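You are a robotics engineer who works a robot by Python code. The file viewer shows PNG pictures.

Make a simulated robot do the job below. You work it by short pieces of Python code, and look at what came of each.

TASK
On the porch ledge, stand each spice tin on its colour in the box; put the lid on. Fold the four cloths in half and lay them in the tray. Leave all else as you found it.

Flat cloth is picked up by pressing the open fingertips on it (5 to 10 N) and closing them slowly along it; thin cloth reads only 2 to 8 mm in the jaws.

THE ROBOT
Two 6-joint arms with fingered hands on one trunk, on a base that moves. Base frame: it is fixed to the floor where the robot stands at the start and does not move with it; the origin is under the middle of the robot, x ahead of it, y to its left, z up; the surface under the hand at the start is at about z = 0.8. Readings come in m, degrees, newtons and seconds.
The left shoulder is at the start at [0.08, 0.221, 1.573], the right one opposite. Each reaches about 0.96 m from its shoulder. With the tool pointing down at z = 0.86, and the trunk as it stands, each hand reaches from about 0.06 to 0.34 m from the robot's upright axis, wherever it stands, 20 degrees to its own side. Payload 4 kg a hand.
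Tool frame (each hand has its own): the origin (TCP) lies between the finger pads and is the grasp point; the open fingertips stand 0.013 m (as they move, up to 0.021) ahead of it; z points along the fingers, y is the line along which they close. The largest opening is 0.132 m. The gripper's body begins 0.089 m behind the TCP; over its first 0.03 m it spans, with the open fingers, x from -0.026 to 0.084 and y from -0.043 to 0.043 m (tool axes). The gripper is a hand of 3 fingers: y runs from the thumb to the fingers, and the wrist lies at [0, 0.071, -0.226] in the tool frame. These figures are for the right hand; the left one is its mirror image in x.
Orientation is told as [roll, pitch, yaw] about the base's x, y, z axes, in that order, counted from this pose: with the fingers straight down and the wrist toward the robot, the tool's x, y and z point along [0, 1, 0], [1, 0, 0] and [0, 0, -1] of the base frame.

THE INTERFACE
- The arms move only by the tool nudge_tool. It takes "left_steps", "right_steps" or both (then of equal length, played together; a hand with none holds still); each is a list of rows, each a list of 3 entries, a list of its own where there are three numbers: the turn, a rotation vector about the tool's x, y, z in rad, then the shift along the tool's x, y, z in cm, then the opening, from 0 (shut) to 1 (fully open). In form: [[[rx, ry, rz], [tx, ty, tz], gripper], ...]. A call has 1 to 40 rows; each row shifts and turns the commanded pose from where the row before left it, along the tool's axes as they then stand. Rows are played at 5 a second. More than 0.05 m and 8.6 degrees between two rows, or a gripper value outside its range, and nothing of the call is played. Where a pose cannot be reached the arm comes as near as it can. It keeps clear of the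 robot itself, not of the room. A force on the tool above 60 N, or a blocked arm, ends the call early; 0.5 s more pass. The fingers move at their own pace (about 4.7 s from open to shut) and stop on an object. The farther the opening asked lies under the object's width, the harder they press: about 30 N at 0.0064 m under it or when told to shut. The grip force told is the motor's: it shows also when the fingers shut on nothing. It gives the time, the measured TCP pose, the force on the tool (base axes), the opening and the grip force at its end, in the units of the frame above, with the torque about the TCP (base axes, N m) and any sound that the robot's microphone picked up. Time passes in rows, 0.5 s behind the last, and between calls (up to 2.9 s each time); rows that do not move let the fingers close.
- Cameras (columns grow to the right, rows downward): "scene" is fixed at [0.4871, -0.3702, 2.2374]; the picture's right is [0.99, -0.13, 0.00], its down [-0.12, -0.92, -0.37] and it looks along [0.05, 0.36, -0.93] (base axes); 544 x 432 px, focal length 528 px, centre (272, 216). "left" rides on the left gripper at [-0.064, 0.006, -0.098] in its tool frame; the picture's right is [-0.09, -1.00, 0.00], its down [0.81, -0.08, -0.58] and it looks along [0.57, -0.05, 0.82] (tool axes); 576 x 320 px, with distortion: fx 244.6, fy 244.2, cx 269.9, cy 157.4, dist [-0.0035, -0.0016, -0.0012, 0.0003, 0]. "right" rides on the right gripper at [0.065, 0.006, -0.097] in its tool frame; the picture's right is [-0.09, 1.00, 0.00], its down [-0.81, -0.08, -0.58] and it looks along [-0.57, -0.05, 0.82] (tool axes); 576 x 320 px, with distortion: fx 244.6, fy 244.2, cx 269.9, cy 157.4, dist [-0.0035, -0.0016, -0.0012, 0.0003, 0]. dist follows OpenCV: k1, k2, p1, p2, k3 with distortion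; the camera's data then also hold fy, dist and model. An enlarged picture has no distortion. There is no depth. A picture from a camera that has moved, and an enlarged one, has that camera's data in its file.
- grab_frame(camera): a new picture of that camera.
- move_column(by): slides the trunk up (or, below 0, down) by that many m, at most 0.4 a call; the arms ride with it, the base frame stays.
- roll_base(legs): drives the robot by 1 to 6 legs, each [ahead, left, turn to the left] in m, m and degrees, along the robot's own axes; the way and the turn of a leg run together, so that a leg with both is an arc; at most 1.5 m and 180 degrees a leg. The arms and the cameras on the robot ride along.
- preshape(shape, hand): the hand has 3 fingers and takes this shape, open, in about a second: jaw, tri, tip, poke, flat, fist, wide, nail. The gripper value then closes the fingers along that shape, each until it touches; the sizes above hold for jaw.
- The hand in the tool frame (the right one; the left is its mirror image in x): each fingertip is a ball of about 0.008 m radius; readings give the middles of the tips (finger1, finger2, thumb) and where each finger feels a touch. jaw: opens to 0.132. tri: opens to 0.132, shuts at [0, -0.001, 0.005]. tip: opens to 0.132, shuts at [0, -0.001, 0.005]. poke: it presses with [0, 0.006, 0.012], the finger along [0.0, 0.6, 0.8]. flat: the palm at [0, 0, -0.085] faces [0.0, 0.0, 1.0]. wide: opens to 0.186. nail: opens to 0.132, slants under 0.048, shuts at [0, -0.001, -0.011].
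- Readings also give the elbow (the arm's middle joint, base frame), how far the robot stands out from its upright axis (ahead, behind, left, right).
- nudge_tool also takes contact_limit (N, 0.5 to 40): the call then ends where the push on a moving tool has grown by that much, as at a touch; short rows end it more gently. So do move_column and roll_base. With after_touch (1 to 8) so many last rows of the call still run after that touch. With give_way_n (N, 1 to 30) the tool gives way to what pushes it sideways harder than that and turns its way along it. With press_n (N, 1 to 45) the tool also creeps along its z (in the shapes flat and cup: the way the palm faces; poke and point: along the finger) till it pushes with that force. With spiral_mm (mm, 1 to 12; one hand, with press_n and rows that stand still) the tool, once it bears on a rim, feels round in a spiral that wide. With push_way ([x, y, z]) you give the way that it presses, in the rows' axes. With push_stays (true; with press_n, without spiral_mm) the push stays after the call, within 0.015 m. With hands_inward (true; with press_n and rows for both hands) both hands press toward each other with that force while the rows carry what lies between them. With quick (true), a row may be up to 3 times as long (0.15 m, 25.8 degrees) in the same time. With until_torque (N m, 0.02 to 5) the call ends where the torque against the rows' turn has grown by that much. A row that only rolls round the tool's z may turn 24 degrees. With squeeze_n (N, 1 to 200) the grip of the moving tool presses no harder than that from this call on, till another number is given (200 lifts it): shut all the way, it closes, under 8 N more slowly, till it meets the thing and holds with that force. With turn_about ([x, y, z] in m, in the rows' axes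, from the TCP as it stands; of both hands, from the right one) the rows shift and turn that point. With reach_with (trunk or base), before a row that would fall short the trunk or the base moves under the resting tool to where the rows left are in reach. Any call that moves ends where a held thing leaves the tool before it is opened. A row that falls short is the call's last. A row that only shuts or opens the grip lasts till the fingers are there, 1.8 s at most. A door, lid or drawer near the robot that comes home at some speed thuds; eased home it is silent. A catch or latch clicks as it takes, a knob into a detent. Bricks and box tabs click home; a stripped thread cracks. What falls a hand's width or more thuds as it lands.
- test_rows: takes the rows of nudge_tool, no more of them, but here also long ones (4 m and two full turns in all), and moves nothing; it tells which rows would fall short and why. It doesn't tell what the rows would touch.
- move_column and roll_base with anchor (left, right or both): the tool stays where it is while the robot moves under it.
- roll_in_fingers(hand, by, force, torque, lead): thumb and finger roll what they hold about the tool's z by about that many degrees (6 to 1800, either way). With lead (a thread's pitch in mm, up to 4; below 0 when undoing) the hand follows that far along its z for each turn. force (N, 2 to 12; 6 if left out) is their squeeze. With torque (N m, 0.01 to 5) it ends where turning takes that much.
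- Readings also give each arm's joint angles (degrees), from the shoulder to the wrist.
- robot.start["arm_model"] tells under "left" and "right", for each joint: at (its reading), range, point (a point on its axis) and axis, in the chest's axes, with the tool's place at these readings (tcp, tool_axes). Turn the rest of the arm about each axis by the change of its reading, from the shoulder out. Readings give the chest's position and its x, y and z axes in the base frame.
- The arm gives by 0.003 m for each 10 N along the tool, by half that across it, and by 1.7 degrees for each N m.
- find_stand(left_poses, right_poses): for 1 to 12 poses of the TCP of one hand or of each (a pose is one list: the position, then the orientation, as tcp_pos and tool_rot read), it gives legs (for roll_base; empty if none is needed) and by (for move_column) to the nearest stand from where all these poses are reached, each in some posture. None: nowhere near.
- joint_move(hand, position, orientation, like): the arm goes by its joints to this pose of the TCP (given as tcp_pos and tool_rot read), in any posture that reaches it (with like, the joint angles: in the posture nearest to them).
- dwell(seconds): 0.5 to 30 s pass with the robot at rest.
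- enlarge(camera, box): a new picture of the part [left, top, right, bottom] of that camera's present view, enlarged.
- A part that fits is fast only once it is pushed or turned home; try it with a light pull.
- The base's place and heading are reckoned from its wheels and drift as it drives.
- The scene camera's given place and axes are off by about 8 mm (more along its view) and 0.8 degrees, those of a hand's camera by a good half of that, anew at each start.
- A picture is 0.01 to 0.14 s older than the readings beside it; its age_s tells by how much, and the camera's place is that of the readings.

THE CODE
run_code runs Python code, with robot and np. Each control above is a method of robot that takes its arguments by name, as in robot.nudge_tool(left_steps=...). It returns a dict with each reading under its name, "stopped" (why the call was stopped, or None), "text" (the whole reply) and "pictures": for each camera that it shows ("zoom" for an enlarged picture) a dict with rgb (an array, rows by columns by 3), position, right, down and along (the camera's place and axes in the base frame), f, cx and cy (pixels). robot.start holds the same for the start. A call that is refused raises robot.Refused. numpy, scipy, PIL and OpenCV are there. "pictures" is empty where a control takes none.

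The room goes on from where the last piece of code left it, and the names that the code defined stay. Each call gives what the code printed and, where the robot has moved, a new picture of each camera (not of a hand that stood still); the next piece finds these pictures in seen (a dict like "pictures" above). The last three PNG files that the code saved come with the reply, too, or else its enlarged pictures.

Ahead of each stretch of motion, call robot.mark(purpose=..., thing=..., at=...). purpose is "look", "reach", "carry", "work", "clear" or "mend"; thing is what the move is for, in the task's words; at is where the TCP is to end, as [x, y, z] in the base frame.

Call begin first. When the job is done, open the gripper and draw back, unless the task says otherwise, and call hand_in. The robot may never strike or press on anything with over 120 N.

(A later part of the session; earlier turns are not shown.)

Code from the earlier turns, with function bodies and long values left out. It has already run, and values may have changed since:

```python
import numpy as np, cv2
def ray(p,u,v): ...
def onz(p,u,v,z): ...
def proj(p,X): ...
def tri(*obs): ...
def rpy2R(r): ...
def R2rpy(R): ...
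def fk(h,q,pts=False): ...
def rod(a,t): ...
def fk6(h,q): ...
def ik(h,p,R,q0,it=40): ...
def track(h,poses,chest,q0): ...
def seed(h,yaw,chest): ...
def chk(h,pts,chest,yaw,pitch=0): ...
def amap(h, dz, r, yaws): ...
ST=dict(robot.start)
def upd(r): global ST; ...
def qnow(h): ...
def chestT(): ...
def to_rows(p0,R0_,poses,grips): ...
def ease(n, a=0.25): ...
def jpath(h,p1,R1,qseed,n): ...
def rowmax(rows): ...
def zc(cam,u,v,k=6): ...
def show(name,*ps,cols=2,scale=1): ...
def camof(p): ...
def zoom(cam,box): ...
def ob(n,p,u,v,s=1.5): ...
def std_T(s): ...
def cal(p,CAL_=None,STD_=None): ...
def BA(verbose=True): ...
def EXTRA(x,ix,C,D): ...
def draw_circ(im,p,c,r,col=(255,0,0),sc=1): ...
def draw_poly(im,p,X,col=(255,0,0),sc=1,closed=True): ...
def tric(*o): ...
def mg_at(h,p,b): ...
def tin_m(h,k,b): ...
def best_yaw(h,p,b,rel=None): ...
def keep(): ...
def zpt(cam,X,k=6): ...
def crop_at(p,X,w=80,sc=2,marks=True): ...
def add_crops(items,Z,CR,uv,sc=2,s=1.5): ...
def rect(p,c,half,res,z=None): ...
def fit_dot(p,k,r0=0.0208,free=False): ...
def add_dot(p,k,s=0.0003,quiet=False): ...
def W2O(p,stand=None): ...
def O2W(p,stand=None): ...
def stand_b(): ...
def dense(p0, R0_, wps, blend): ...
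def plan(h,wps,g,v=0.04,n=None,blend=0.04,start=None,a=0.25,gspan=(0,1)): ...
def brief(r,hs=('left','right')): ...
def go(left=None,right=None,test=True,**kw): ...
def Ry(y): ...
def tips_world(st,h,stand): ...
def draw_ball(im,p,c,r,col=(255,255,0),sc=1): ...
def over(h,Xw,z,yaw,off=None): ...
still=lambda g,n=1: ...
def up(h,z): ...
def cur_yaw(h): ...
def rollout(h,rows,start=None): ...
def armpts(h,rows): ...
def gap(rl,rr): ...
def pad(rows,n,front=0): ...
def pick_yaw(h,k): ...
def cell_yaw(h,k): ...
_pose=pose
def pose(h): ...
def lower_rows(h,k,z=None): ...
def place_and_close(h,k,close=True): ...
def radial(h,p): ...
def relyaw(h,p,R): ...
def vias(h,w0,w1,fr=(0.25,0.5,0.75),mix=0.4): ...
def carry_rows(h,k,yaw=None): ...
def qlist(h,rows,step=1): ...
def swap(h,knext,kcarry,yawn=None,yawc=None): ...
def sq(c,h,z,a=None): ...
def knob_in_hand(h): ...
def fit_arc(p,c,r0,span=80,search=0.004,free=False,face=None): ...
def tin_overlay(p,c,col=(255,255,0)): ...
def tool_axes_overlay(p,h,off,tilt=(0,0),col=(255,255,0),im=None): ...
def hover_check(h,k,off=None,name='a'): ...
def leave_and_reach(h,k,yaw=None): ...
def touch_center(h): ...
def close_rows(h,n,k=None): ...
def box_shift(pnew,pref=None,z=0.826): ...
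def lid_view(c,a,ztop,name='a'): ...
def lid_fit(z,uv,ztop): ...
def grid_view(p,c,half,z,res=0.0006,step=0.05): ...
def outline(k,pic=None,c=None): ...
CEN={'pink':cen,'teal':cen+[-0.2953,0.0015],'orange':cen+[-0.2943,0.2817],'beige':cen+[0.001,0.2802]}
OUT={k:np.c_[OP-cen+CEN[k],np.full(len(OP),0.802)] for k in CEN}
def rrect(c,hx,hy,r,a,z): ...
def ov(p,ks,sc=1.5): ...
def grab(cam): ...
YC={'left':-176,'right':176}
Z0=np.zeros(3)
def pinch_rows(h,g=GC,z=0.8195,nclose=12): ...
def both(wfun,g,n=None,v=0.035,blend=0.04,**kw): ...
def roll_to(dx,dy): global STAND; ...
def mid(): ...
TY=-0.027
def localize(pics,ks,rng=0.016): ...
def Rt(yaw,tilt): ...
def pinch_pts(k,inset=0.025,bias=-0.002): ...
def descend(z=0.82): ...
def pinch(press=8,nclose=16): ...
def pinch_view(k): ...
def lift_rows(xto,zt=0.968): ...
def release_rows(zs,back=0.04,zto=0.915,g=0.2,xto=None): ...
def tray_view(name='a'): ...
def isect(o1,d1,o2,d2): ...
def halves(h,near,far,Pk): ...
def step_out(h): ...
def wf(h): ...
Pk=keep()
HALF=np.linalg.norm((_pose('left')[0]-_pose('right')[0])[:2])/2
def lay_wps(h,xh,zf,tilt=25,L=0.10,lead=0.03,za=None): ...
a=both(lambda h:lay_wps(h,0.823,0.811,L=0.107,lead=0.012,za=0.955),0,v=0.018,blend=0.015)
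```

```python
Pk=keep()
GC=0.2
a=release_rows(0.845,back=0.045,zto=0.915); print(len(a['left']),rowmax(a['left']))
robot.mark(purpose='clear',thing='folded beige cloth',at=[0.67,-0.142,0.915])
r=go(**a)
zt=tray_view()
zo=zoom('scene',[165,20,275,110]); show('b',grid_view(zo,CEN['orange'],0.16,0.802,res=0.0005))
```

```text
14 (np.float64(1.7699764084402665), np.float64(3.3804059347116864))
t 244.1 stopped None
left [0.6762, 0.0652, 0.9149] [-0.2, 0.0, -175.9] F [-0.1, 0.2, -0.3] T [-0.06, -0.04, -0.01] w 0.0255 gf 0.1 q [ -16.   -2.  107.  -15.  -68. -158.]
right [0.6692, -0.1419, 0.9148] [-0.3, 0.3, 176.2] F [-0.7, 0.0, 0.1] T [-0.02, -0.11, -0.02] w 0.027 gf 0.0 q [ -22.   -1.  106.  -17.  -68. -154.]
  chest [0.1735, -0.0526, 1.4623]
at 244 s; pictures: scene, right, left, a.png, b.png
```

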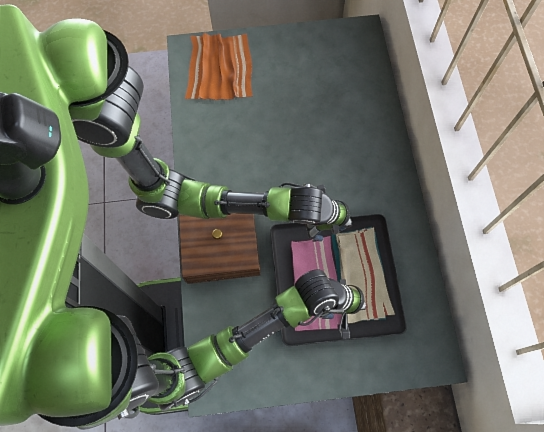

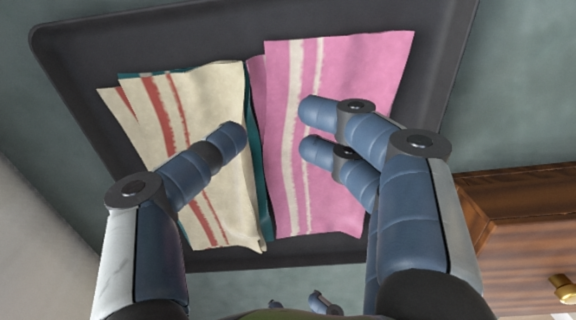

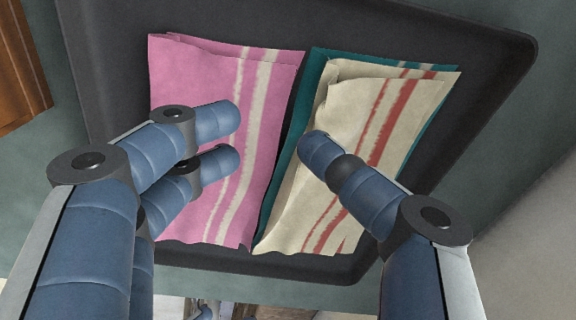

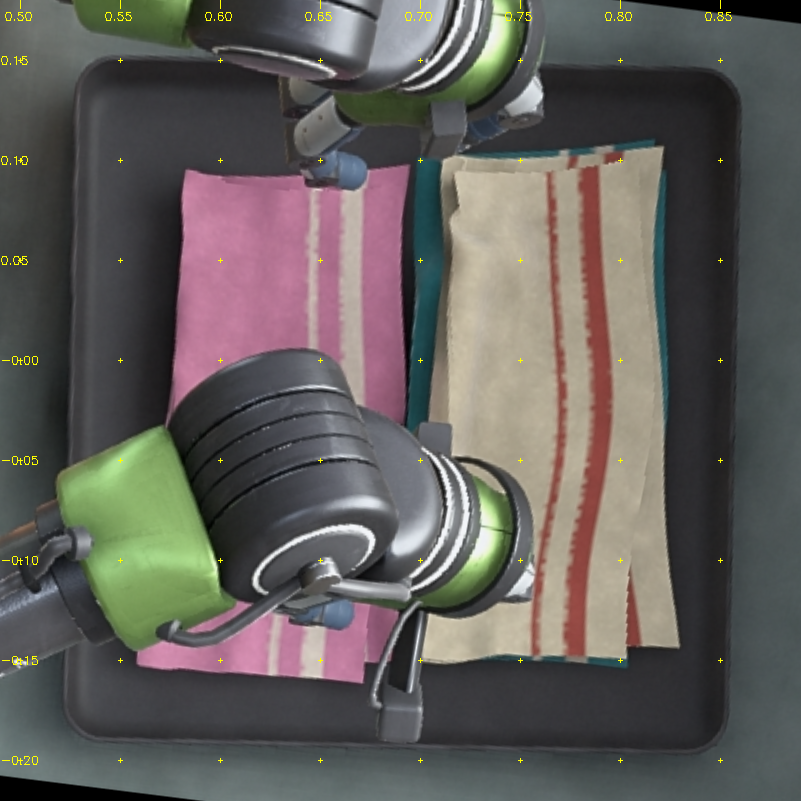

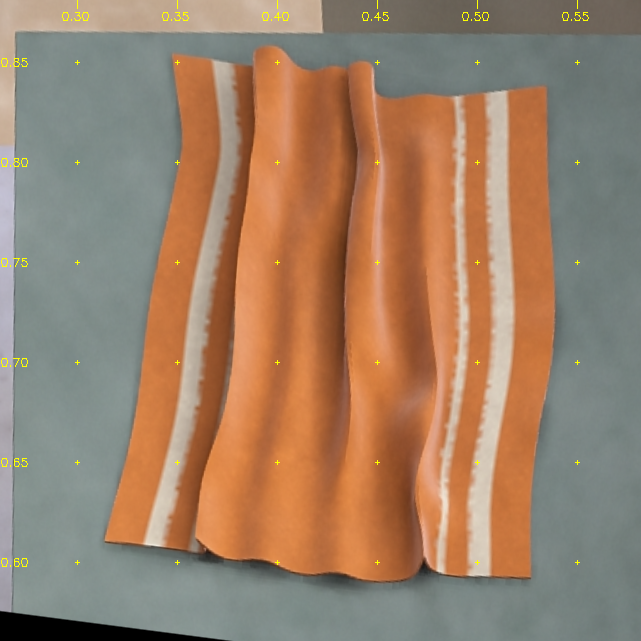

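```python
Pk=keep(); PB=Pk
DP={'left':np.array([0.515,0.812,0.802]),'right':np.array([0.508,0.615,0.802])}
robot.mark(purpose='mend',thing='orange cloth (draw it flat by its far hem)',at=list(W2O(DP['right'])[:2])+[0.815])
r=roll_to(-0.06,0.712-mid()[1])
```

```text
t 248.5 stopped None
left [0.6228, 0.8042, 0.9153] [-0.2, -0.1, -176.3] F [-0.1, 0.3, 0.0] T [-0.09, -0.04, 0.01] w 0.0255 gf 0.0 q [ -16.   -2.  107.  -14.  -68. -158.]
right [0.6139, 0.5977, 0.9144] [0.0, 0.2, 175.8] F [-0.7, 0.2, -0.3] T [-0.05, -0.12, -0.01] w 0.027 gf 0.0 q [ -22.   -0.  106.  -17.  -69. -154.]
  chest [0.1187, 0.6894, 1.4623]
[0.1136, 0.6893, -1.4]
at 248 s; pictures: scene, right, left
```

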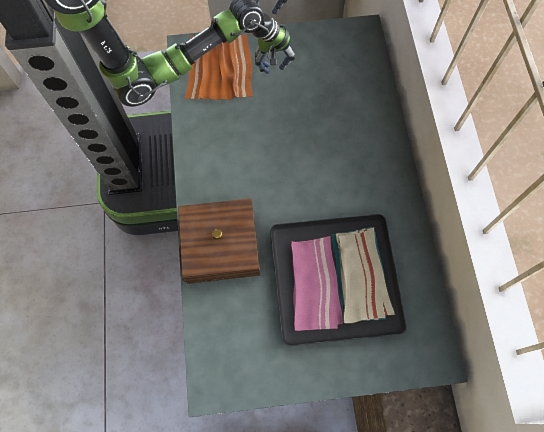

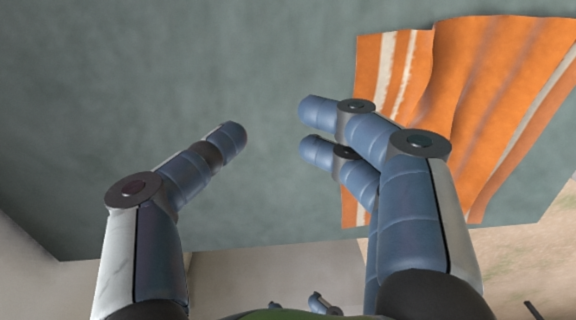

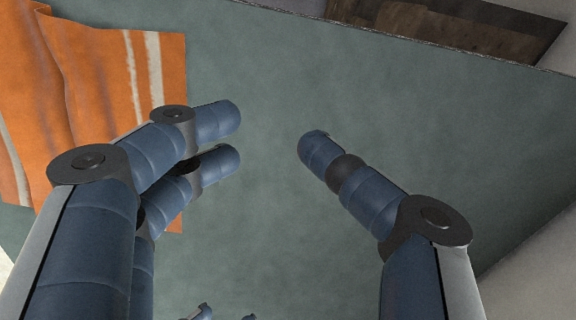

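```python
Pk=keep()
def seg_outline(pic,c,half=0.16,thr=140):
    res=0.0005; im,g=rect(pic,np.r_[c,0.801],half,res); lab=cv2.cvtColor(cv2.GaussianBlur(im,(0,0),1),cv2.COLOR_RGB2LAB).astype(float)
    m=((lab[...,1]>130)|(lab[...,0]>185)).astype(np.uint8); X,Y=np.meshgrid(c[0]+g,c[1]-g); m[(Y>0.861)|(X<0.275)]=0
    m=cv2.morphologyEx(m,cv2.MORPH_CLOSE,np.ones((9,9),np.uint8))
    cs,_=cv2.findContours(m,cv2.RETR_EXTERNAL,cv2.CHAIN_APPROX_NONE); cn=max(cs,key=cv2.contourArea)[:,0].astype(float)
    return np.c_[c[0]+g[0]+cn[:,0]*res,c[1]-g[0]-cn[:,1]*res,np.full(len(cn),0.801)][::8]
OUT['orange']=seg_outline(zo,CEN['orange'])
OUT['edge']=np.r_[np.linspace([0.2695,0.8655,0.8],[0.987,0.8565,0.8],150),np.linspace([0.2695,0.8655,0.8],[0.2665,0.4,0.8],100)]
localize([Pk['left'],Pk['right']],['orange','edge'])
show('a',ov(Pk['left'],['orange','edge']),ov(Pk['right'],['orange','edge']),cols=1)
zt=tray_view('b')
```

```text
stand [-4.5  7.9 18. ] -> [-11.1  14.8   8.1]
at 248 s; pictures: a.png, b.png
```

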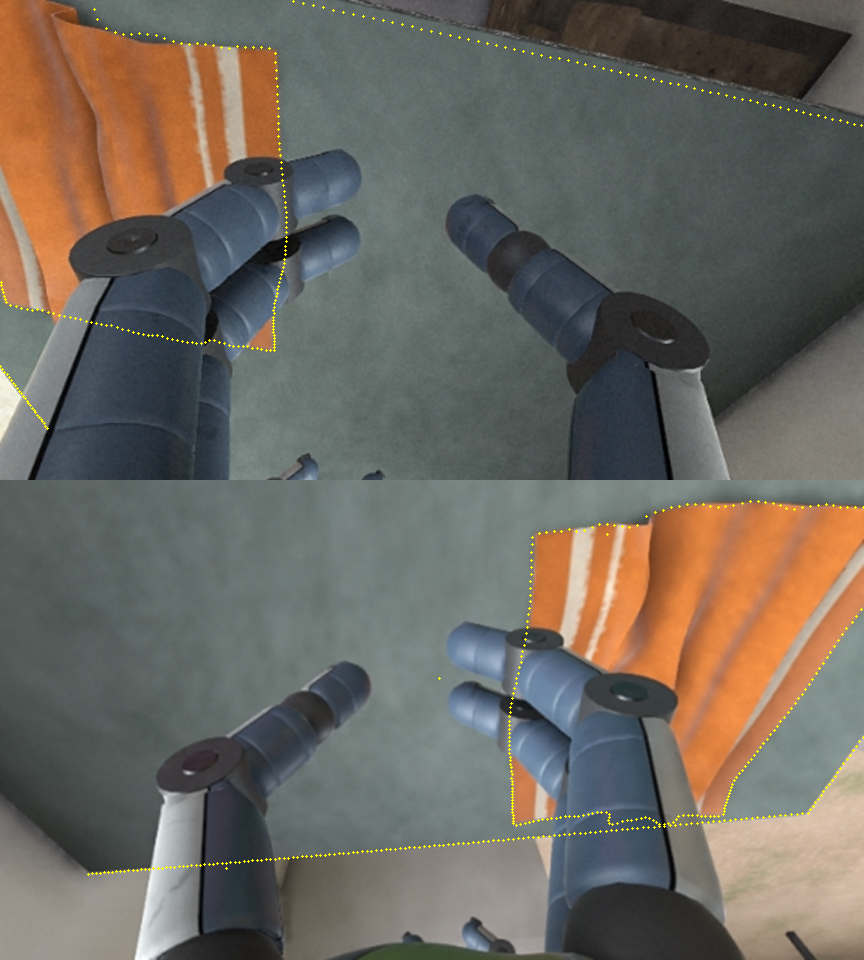

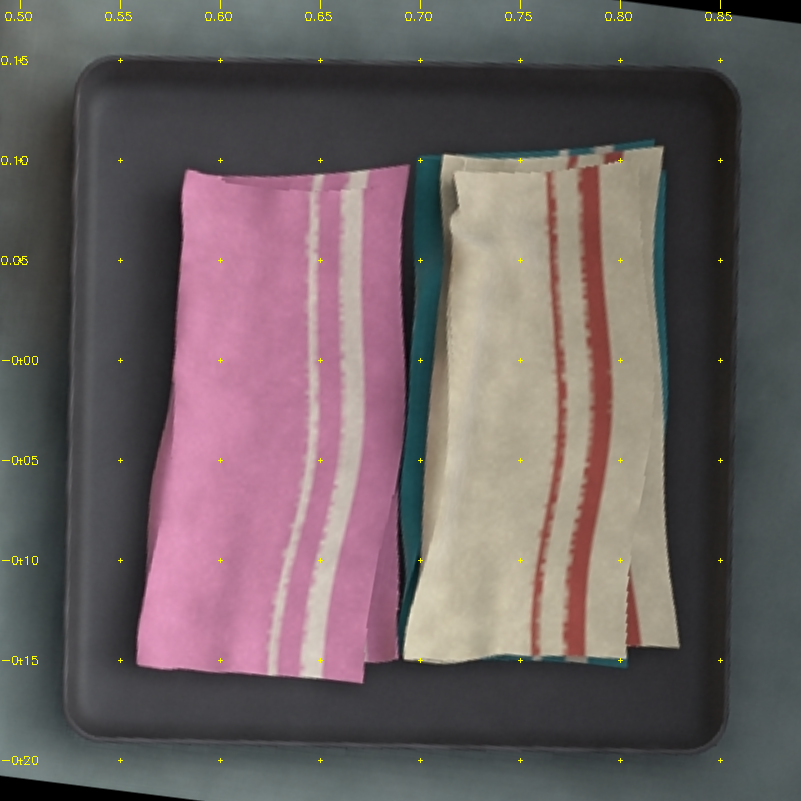

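```python
a=both(lambda h:[over(h,DP[h],0.85,YC[h],Z0),over(h,DP[h],0.8185,YC[h],Z0)],(0.2,0.03),v=0.03,blend=0.025)
r=go(**a)
def drag_rows(h,d,n):
    p,R=pose(h); f=np.diff(np.r_[0,ease(n)])
    return [[[0,0,0],[0,0,0.25],0.03]]+still(0.03,2)+[[[0,0,0],(R.T@np.array(d)*100*x).tolist(),0.03] for x in f]
a={h:drag_rows(h,[0.14,-0.008,0],10) for h in ('left','right')}
r=go(**a,press_n=4)
zo=zoom('scene',[185,15,325,125]); show('a',grid_view(zo,np.array([0.52,0.71]),0.19,0.802,res=0.0005))
```

```text
t 250.4 stopped None
left [0.531, 0.799, 0.8185] [-0.1, -0.1, -176.3] F [0.5, 0.5, -0.5] T [-0.11, 0.06, 0.0] w 0.0065 gf 9.7 q [ -23.  -14.  103.  -22.  -54. -145.]
right [0.5226, 0.6027, 0.8187] [0.1, 0.2, 175.8] F [-0.3, 0.4, 0.0] T [-0.1, -0.02, 0.0] w 0.0053 gf 0.0 q [ -30.  -13.  102.  -25.  -56. -140.]
  chest [0.1173, 0.6917, 1.4623]
t 253.7 stopped None
left [0.6707, 0.7921, 0.8149] [-0.1, -0.1, -175.8] F [-3.5, 1.0, 5.6] T [-0.05, 0.06, 0.0] w 0.0042 gf 0.1 q [ -16.    6.   82.  -18.  -51. -152.]
right [0.6623, 0.5949, 0.8143] [0.0, -0.1, 175.9] F [-1.7, 0.3, 1.4] T [-0.07, -0.15, -0.02] w 0.0053 gf 0.0 q [ -19.    7.   81.  -18.  -51. -151.]
  chest [0.117, 0.6917, 1.4623]
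at 254 s; pictures: scene, right, left, a.png
```

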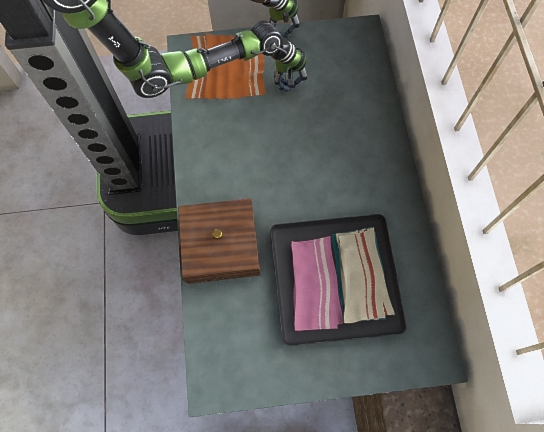

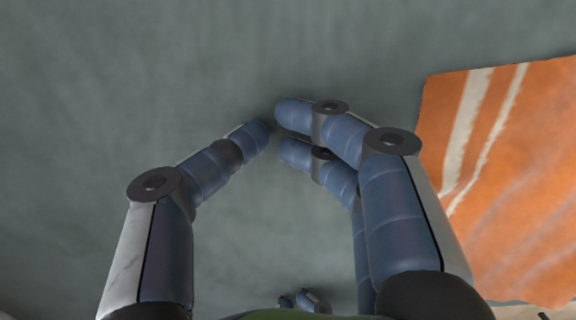

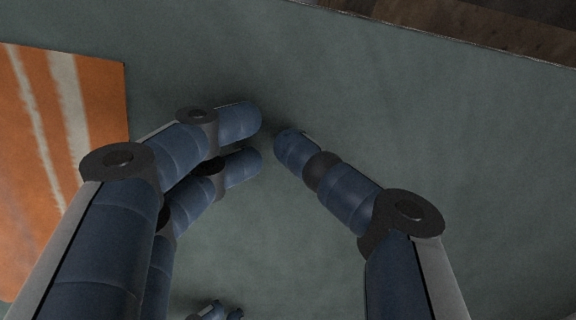

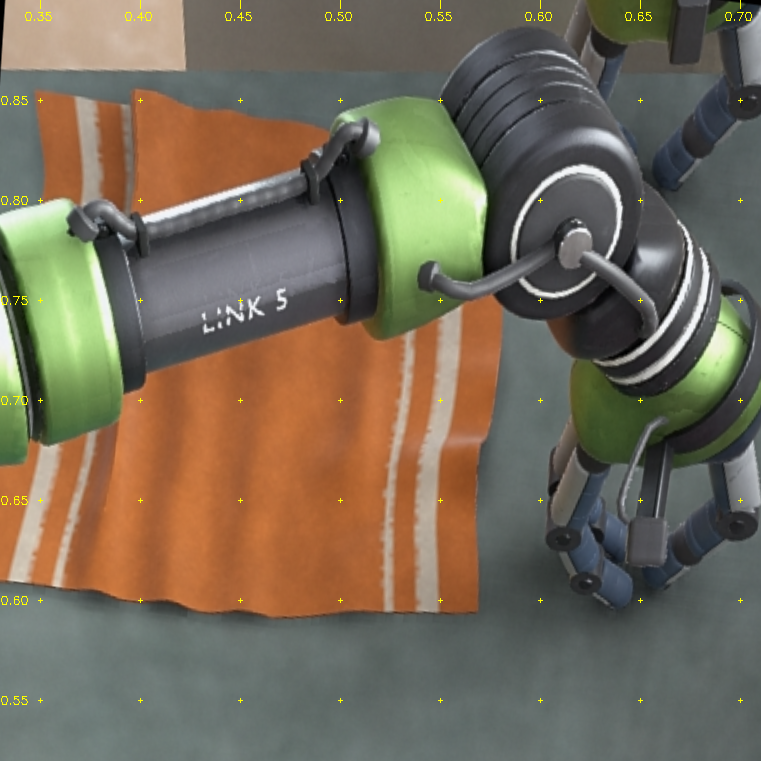

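```python
Pk=keep()
fl=onz(cal(Pk['left']),125,63,0.801); fr=onz(cal(Pk['right']),427,75,0.801); print(fl,fr)
GC=0.37
PP={'left':np.array([fl[0]-0.130,0.812,0.802]),'right':np.array([fr[0]-0.129,0.618,0.802])}; print(PP)
TILT={'left':-0.5,'right':0.0}
def wf(h):
    p,R=pose(h); t=W2O(PP[h])
    return [(np.r_[p[:2],0.865],Ry(YC[h])),(np.r_[t[:2],0.865],Rt(YC[h],TILT[h])),(np.r_[t[:2],0.836],Rt(YC[h],TILT[h]))]
a=both(wf,(0.03,GC),v=0.035,blend=0.03)
robot.mark(purpose='reach',thing='orange cloth',at=list(W2O(PP['right'])[:2])+[0.814])
r=go(**a)
pinch_view('orange')
```

```text
[0.5888 0.8313 0.801 ] [0.5679 0.5928 0.801 ]
{'left': array([0.4588, 0.812 , 0.802 ]), 'right': array([0.4389, 0.618 , 0.802 ])}
t 257.1 stopped None
left [0.4763, 0.7982, 0.8335] [0.0, -0.3, -176.3] F [0.1, 0.3, -0.4] T [-0.08, 0.0, 0.01] w 0.0486 gf 0.1 q [ -28.  -22.  112.  -25.  -57. -139.]
right [0.455, 0.6039, 0.8348] [0.0, 0.0, 175.9] F [-0.5, 0.3, 0.4] T [-0.07, -0.05, 0.0] w 0.0486 gf 0.1 q [ -37.  -22.  112.  -28.  -60. -132.]
  chest [0.1168, 0.6917, 1.4623]
[0.4596 0.812  0.8335] [0.4399 0.6176 0.8348]
at 257 s; pictures: scene, right, left, a.png, b.png
```

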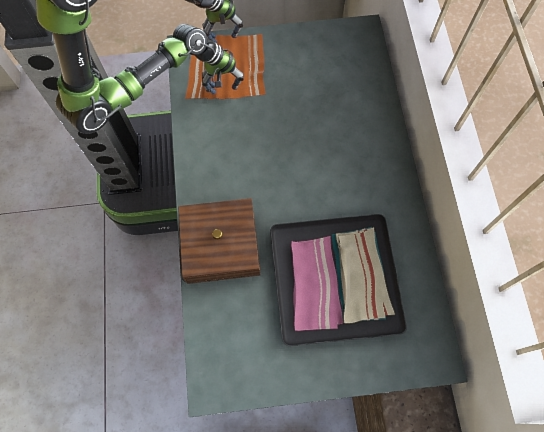

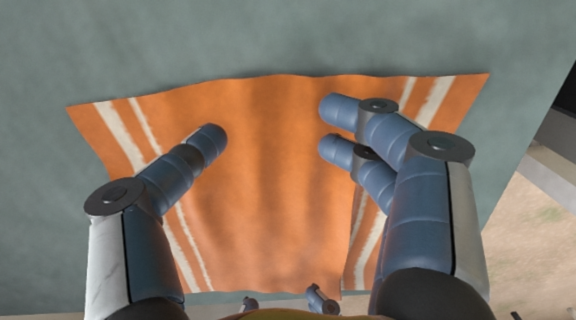

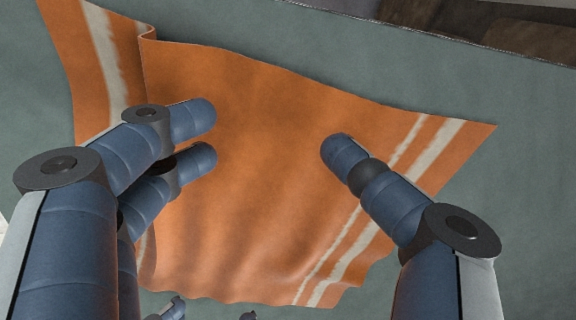

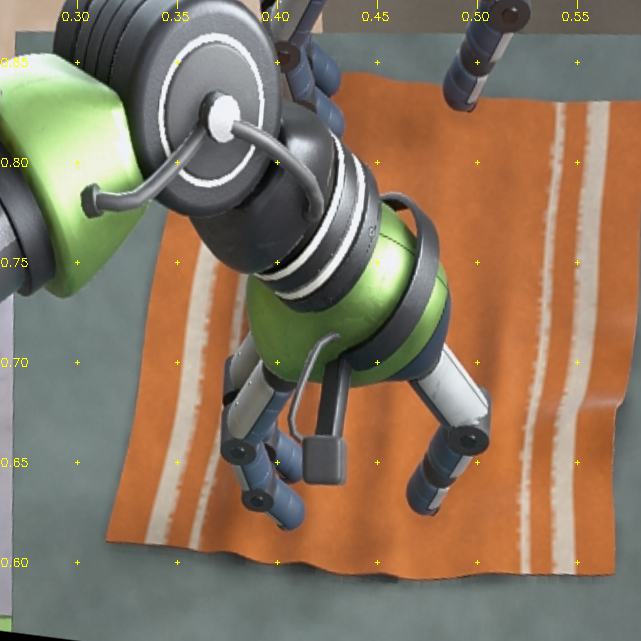

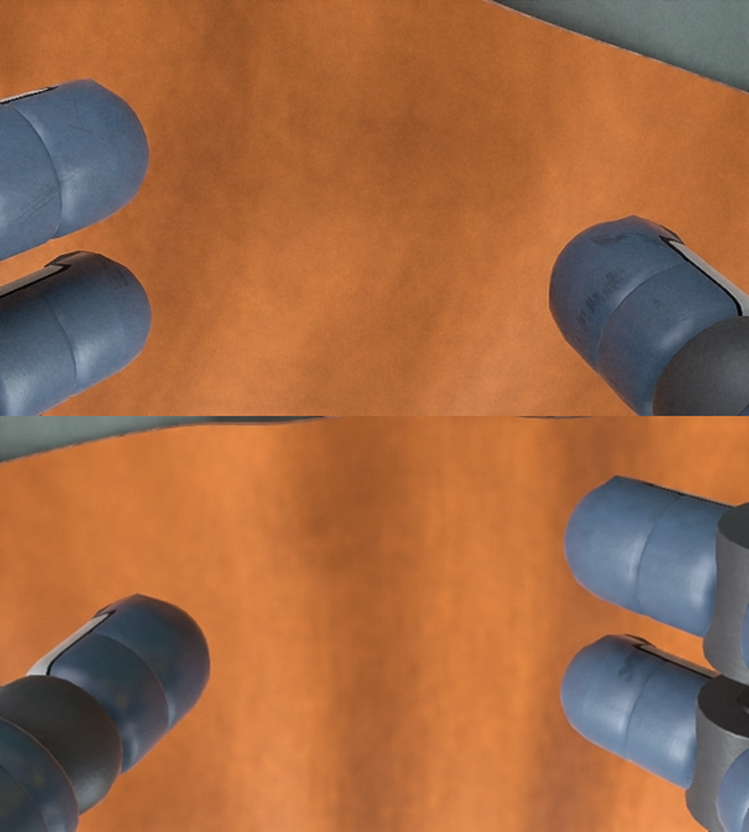

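```python
robot.mark(purpose='work',thing='orange cloth (pinch up its middle line to fold it)',at=list(W2O(PP['right'])[:2])+[0.813])
a={h:pinch_rows(h,GC,0.818,10) for h in ('left','right')}
r=go(**a,press_n=9,squeeze_n=20)
for h in ('left','right'): print(r[h+'_fingertips'])
CEN['orange']=np.array([0.45,0.72]); pinch_view('orange')
```

```text
t 262.6 stopped None
left [0.4748, 0.7977, 0.8121] [-0.2, -0.3, -176.3] F [-4.1, 0.9, 8.6] T [0.02, 0.09, 0.01] w 0.0129 gf 20.1 q [ -28.  -21.  107.  -26.  -54. -137.]
right [0.4544, 0.604, 0.8131] [0.0, 0.1, 176.0] F [-0.8, -1.2, 8.0] T [-0.02, 0.01, 0.02] w 0.0103 gf 20.0 q [ -37.  -21.  107.  -29.  -57. -130.]
  chest [0.1146, 0.6916, 1.4623]
[[-0.0115, 0.0098, 0.0027], [0.0119, 0.0085, 0.0018], [0.0, -0.007, -0.0001]]
[[0.0115, 0.0081, 0.0033], [-0.0112, 0.0075, 0.0031], [0.0, -0.0076, 0.0006]]
[0.4581 0.8115 0.8121] [0.4393 0.6176 0.8131]
at 263 s; pictures: scene, right, left, a.png, b.png
```

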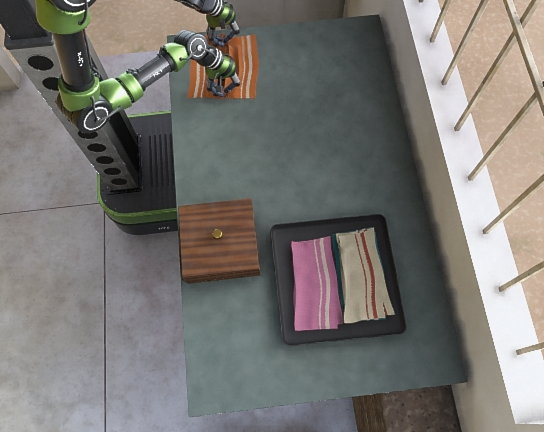

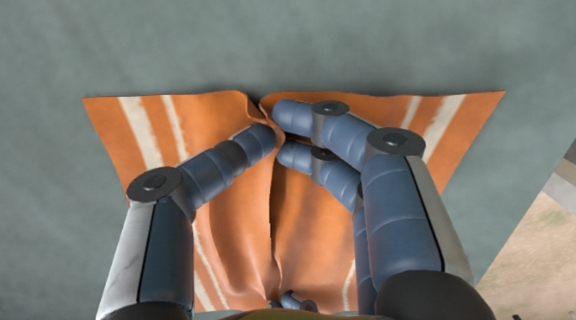

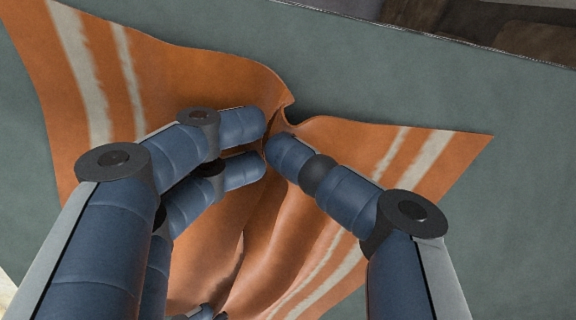

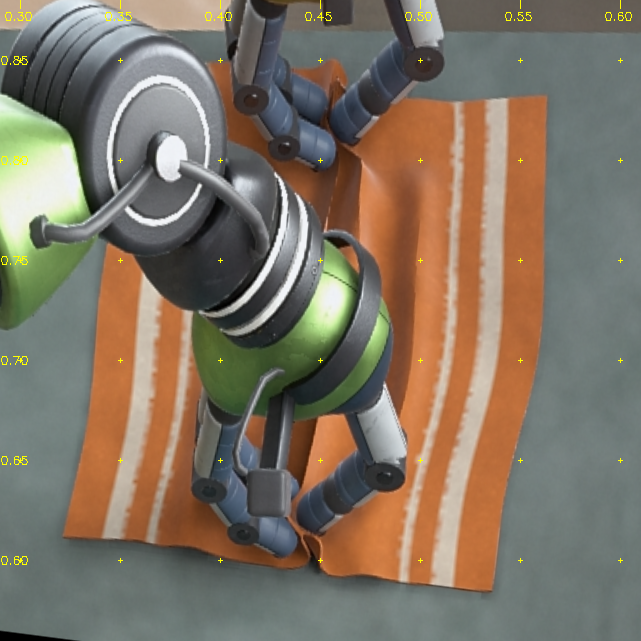

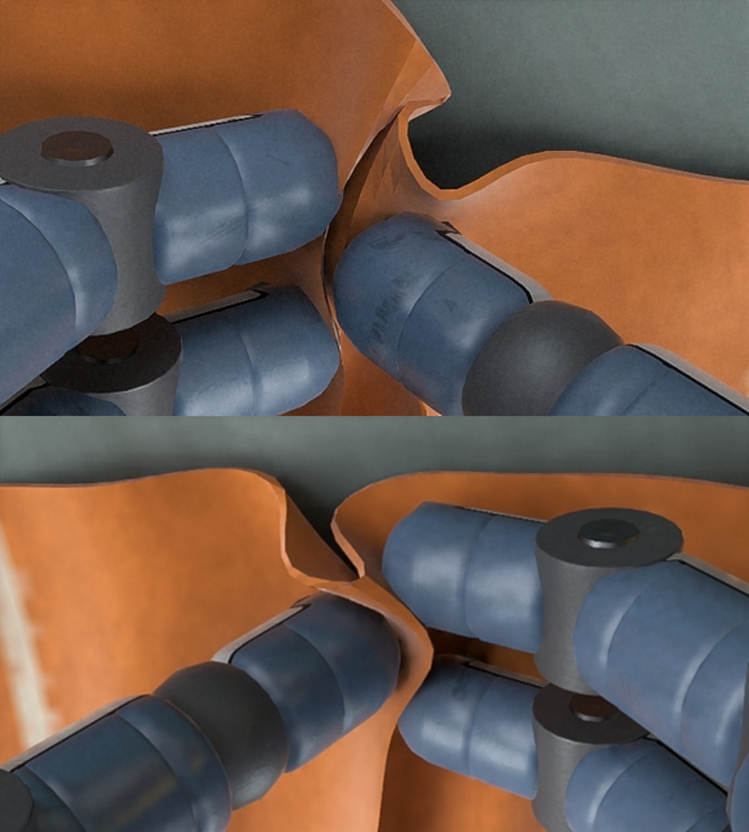

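```python
HALF=np.linalg.norm((_pose('left')[0]-_pose('right')[0])[:2])/2
m=(_pose('left')[0]+_pose('right')[0])/2
def wf(h):
    p,R=pose(h); s=1 if h=='left' else -1
    return [(np.r_[p[:2],0.95],Ry(YC[h])),(np.array([p[0]+0.06,p[1],0.982]),Ry(YC[h])),(np.array([0.68+s*0.003,m[1]+s*HALF,0.982]),Ry(YC[h]))]
a=both(wf,0,v=0.03,blend=0.03); print(gap(a['left'],a['right']))
robot.mark(purpose='work',thing='orange cloth (lift by its middle line, folding it in half)',at=[0.68,0.604,0.978])
r=go(**a)
```

```text
(np.float64(0.184), 8, np.float64(10.4), np.float64(13.0))
t 266.6 stopped None
left [0.6852, 0.7999, 0.9778] [0.5, -0.1, -175.9] F [-0.2, -0.3, -0.4] T [-0.02, -0.06, 0.0] w 0.0084 gf 19.7 q [ -14.   10.  105.  -12.  -76. -162.]
right [0.6776, 0.604, 0.9782] [0.1, 0.0, 175.9] F [-0.1, 0.3, 0.5] T [-0.03, 0.0, -0.02] w 0.0072 gf 20.2 q [ -20.   11.  103.  -15.  -76. -159.]
  chest [0.119, 0.6918, 1.4623]
at 267 s; pictures: scene, right, left
```

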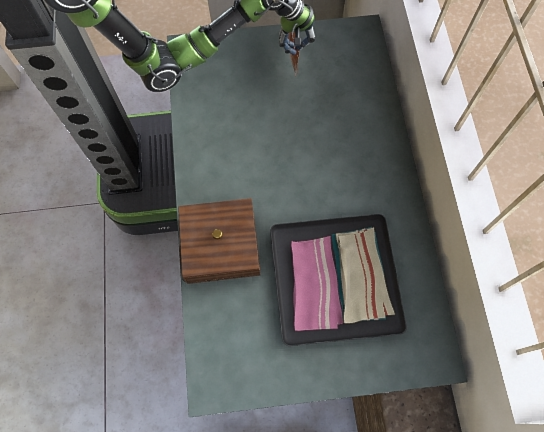

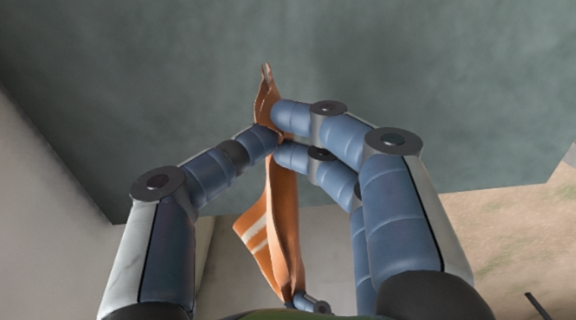

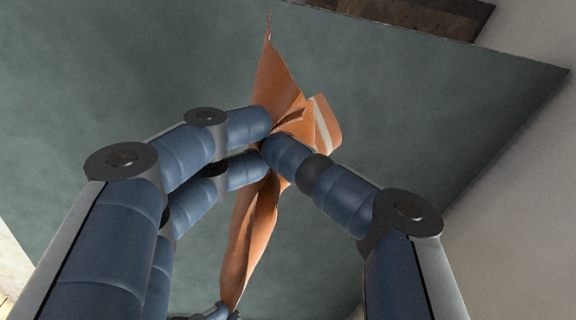

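```python
Pk=keep(); print(ST['left_fingertips'],ST['right_fingertips'])
zs=zoom('scene',[255,0,345,85])
show('a',zc('left',290,115,2.2),zc('right',270,240,2.5),zs,zc('left',260,230,2.2),cols=2,scale=1.3)
```

```text
[[-0.0122, 0.007, 0.0026], [0.0128, 0.0068, 0.0023], [-0.0002, -0.006, -0.0003]] [[0.0115, 0.0081, 0.0033], [-0.0127, 0.0073, 0.0025], [-0.0001, -0.0062, 0.0008]]
at 267 s; pictures: a.png
```

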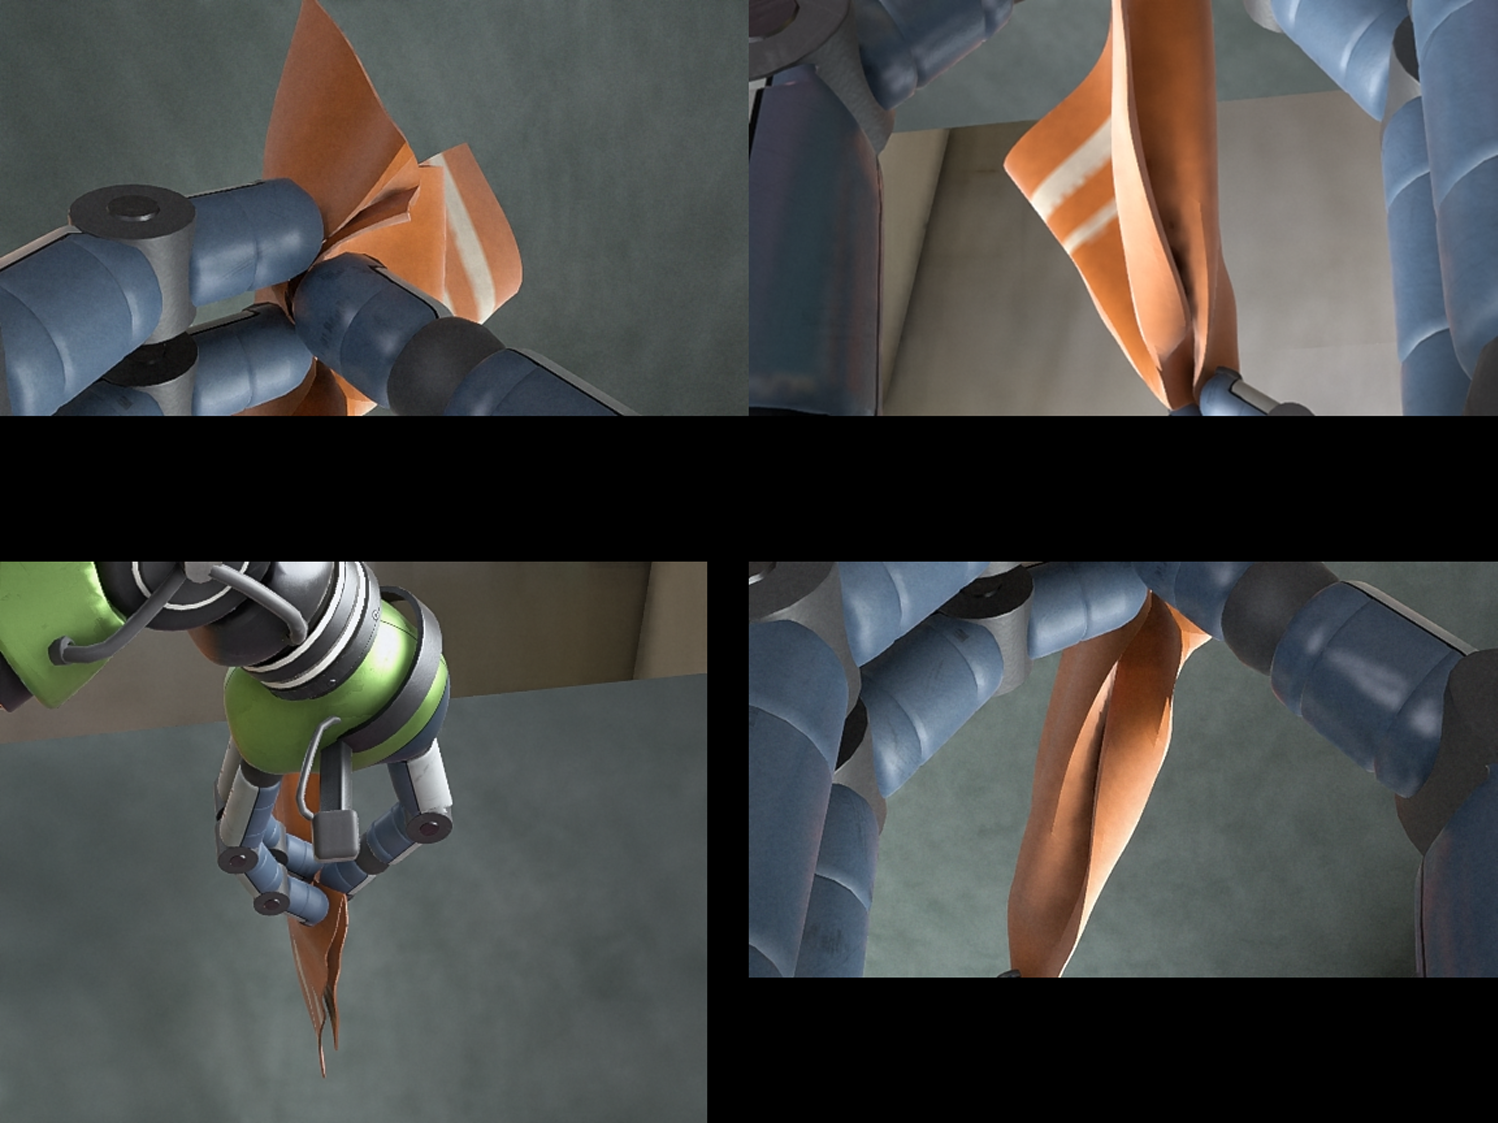

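```python
robot.mark(purpose='carry',thing='folded orange cloth',at=[0.59,-0.125,0.836])
r=roll_to(0.045,TY-0.004-mid()[1])
```

```text
t 271.6 stopped None
left [0.7433, 0.0707, 0.9776] [0.6, -0.1, -174.5] F [0.1, -0.6, -0.8] T [0.04, -0.01, 0.01] w 0.0084 gf 19.8 q [ -14.   10.  105.  -12.  -76. -162.]
right [0.7406, -0.1253, 0.9784] [0.1, 0.0, 177.3] F [-0.3, 0.6, 0.0] T [-0.05, -0.06, -0.02] w 0.0072 gf 20.4 q [ -20.   11.  103.  -15.  -76. -159.]
  chest [0.1801, -0.0508, 1.4623]
[0.1768, -0.0537, 0.2]
at 272 s; pictures: scene, right, left
```

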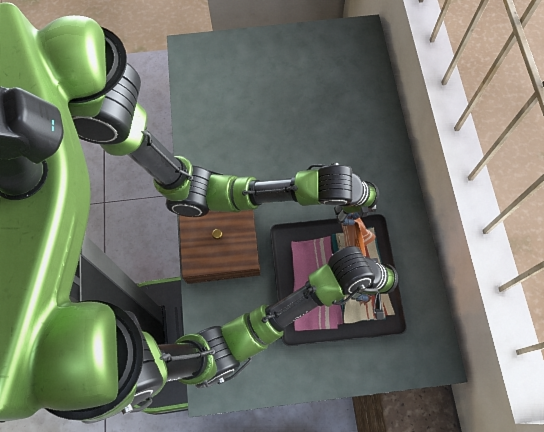

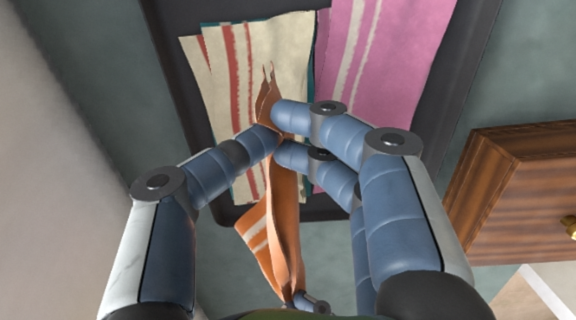

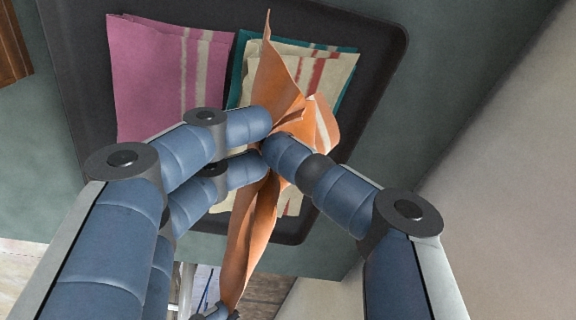

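```python
Pk=keep(); localize([Pk['left'],Pk['right']],['tray'])
show('a',ov(Pk['left'],['tray']),ov(Pk['right'],['tray']),cols=1)
show('b',zoom('scene',[290,180,400,330]),scale=2)
```

```text
stand [-11.1  14.8   8.1] -> [-10.4  10.7  29.2]
at 272 s; pictures: a.png, b.png
```

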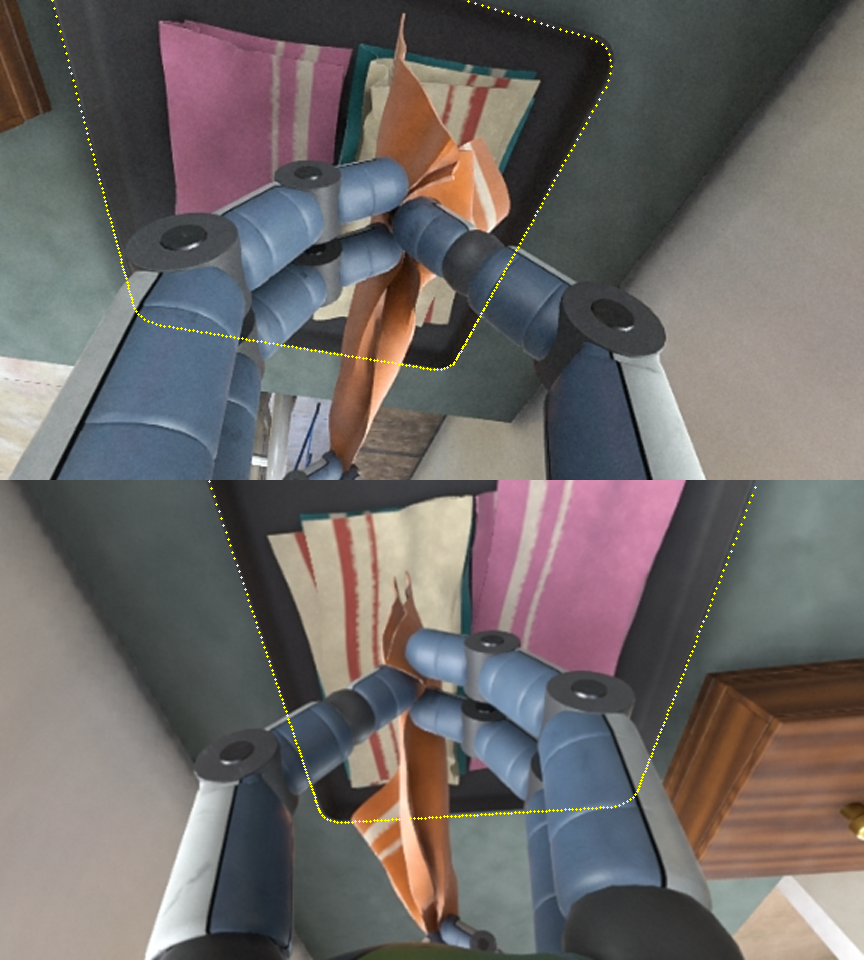

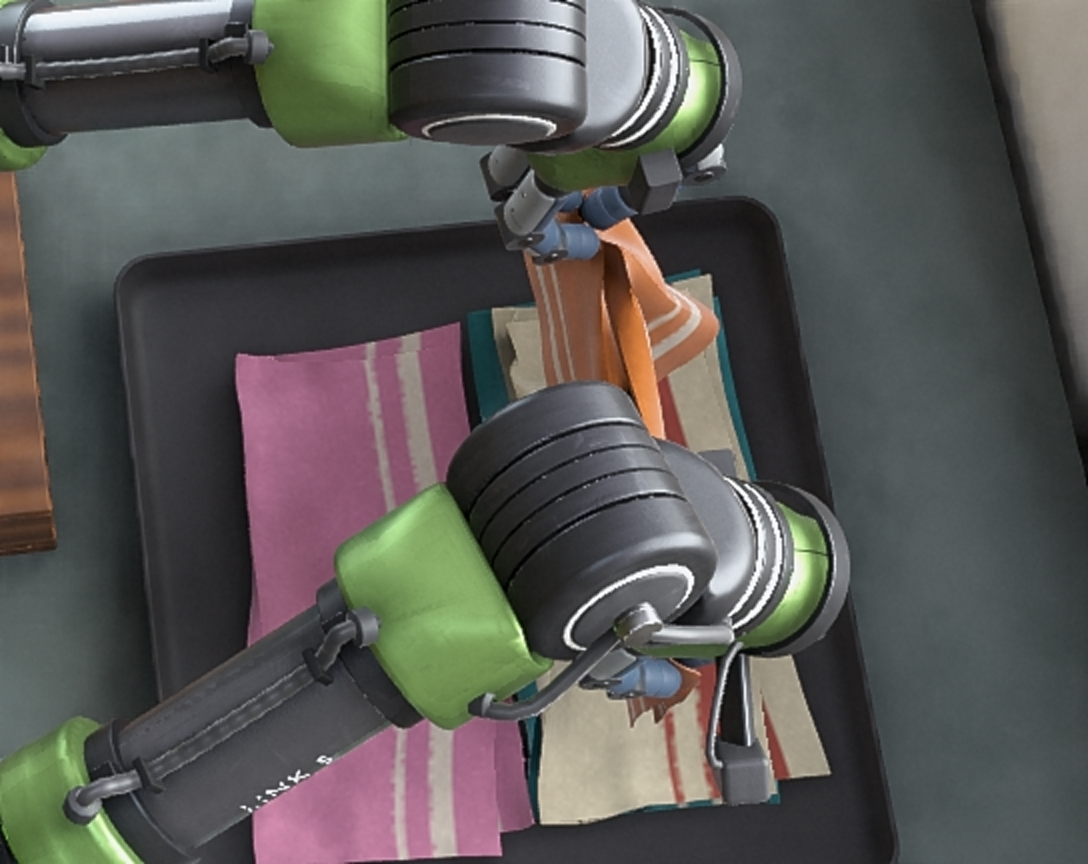

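```python
TY=-0.032
a=both(lambda h:lay_wps(h,0.693,0.811,L=0.108,lead=0.04,za=0.95),0,v=0.017,blend=0.015)
print(len(a['left']),rowmax(a['left']),gap(a['left'],a['right']))
r=go(**a)
zt=tray_view()
```

```text
20 (np.float64(1.562858377012297), np.float64(2.9635031496111717)) (np.float64(0.185), 18, np.float64(10.7), np.float64(13.6))
t 276.6 stopped None
left [0.5959, 0.0558, 0.8358] [1.7, 24.9, -175.7] F [-0.1, 0.6, 0.0] T [-0.13, -0.1, -0.05] w 0.0084 gf 19.9 q [ -33.  -24.  104.  -61.  -38. -106.]
right [0.5866, -0.1392, 0.8355] [-1.7, 24.8, 175.5] F [0.3, -0.5, -1.2] T [0.06, -0.05, 0.02] w 0.0072 gf 19.9 q [ -40.  -23.  104.  -63.  -44. -102.]
  chest [0.1781, -0.0531, 1.4623]
at 277 s; pictures: scene, right, left, a.png
```

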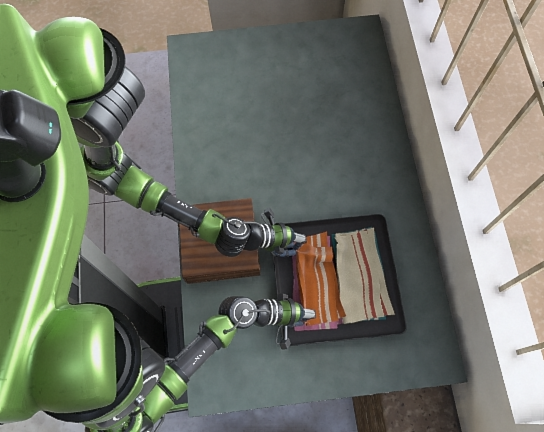

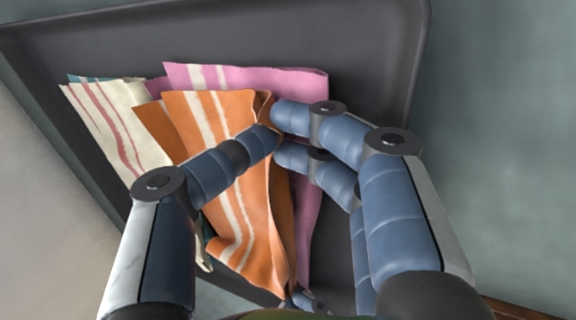

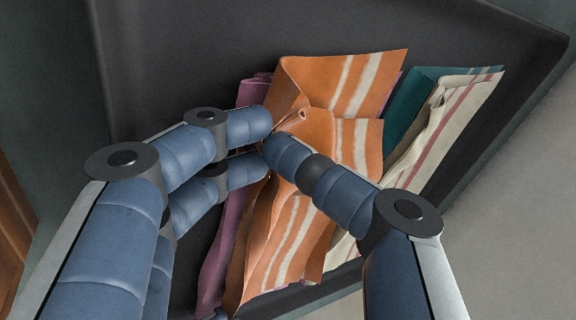

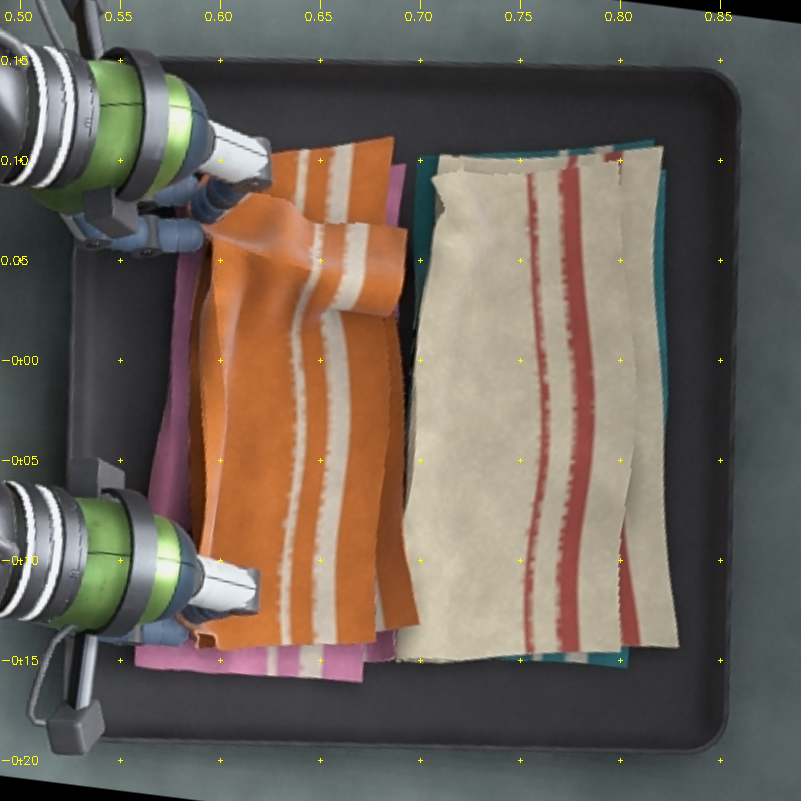

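```python
Pk=keep()
GC=0.17
a=release_rows(0.849,back=0.033,zto=0.90,g=0.17); print(len(a['left']),rowmax(a['left']))
robot.mark(purpose='clear',thing='folded orange cloth',at=[0.554,-0.139,0.90])
r=go(**a)
zt=tray_view()
show('b',zc('left',390,130,2),zc('right',190,150,1.6),cols=1,scale=1.6)
```

```text
13 (np.float64(1.5923146820370881), np.float64(3.2754144281596886))
t 280.6 stopped None
left [0.5623, 0.0564, 0.9002] [0.0, 0.1, -175.9] F [-0.1, 0.4, -0.6] T [-0.09, -0.04, 0.0] w 0.0239 gf 0.1 q [ -27.  -18.  120.  -21.  -67. -147.]
right [0.5537, -0.1401, 0.9001] [-0.2, 0.1, 176.4] F [-0.4, 0.0, 0.0] T [-0.04, -0.04, -0.02] w 0.0228 gf 0.1 q [ -31.  -18.  120.  -23.  -69. -143.]
  chest [0.1785, -0.0531, 1.4623]
at 281 s; pictures: scene, right, left, a.png, b.png
```

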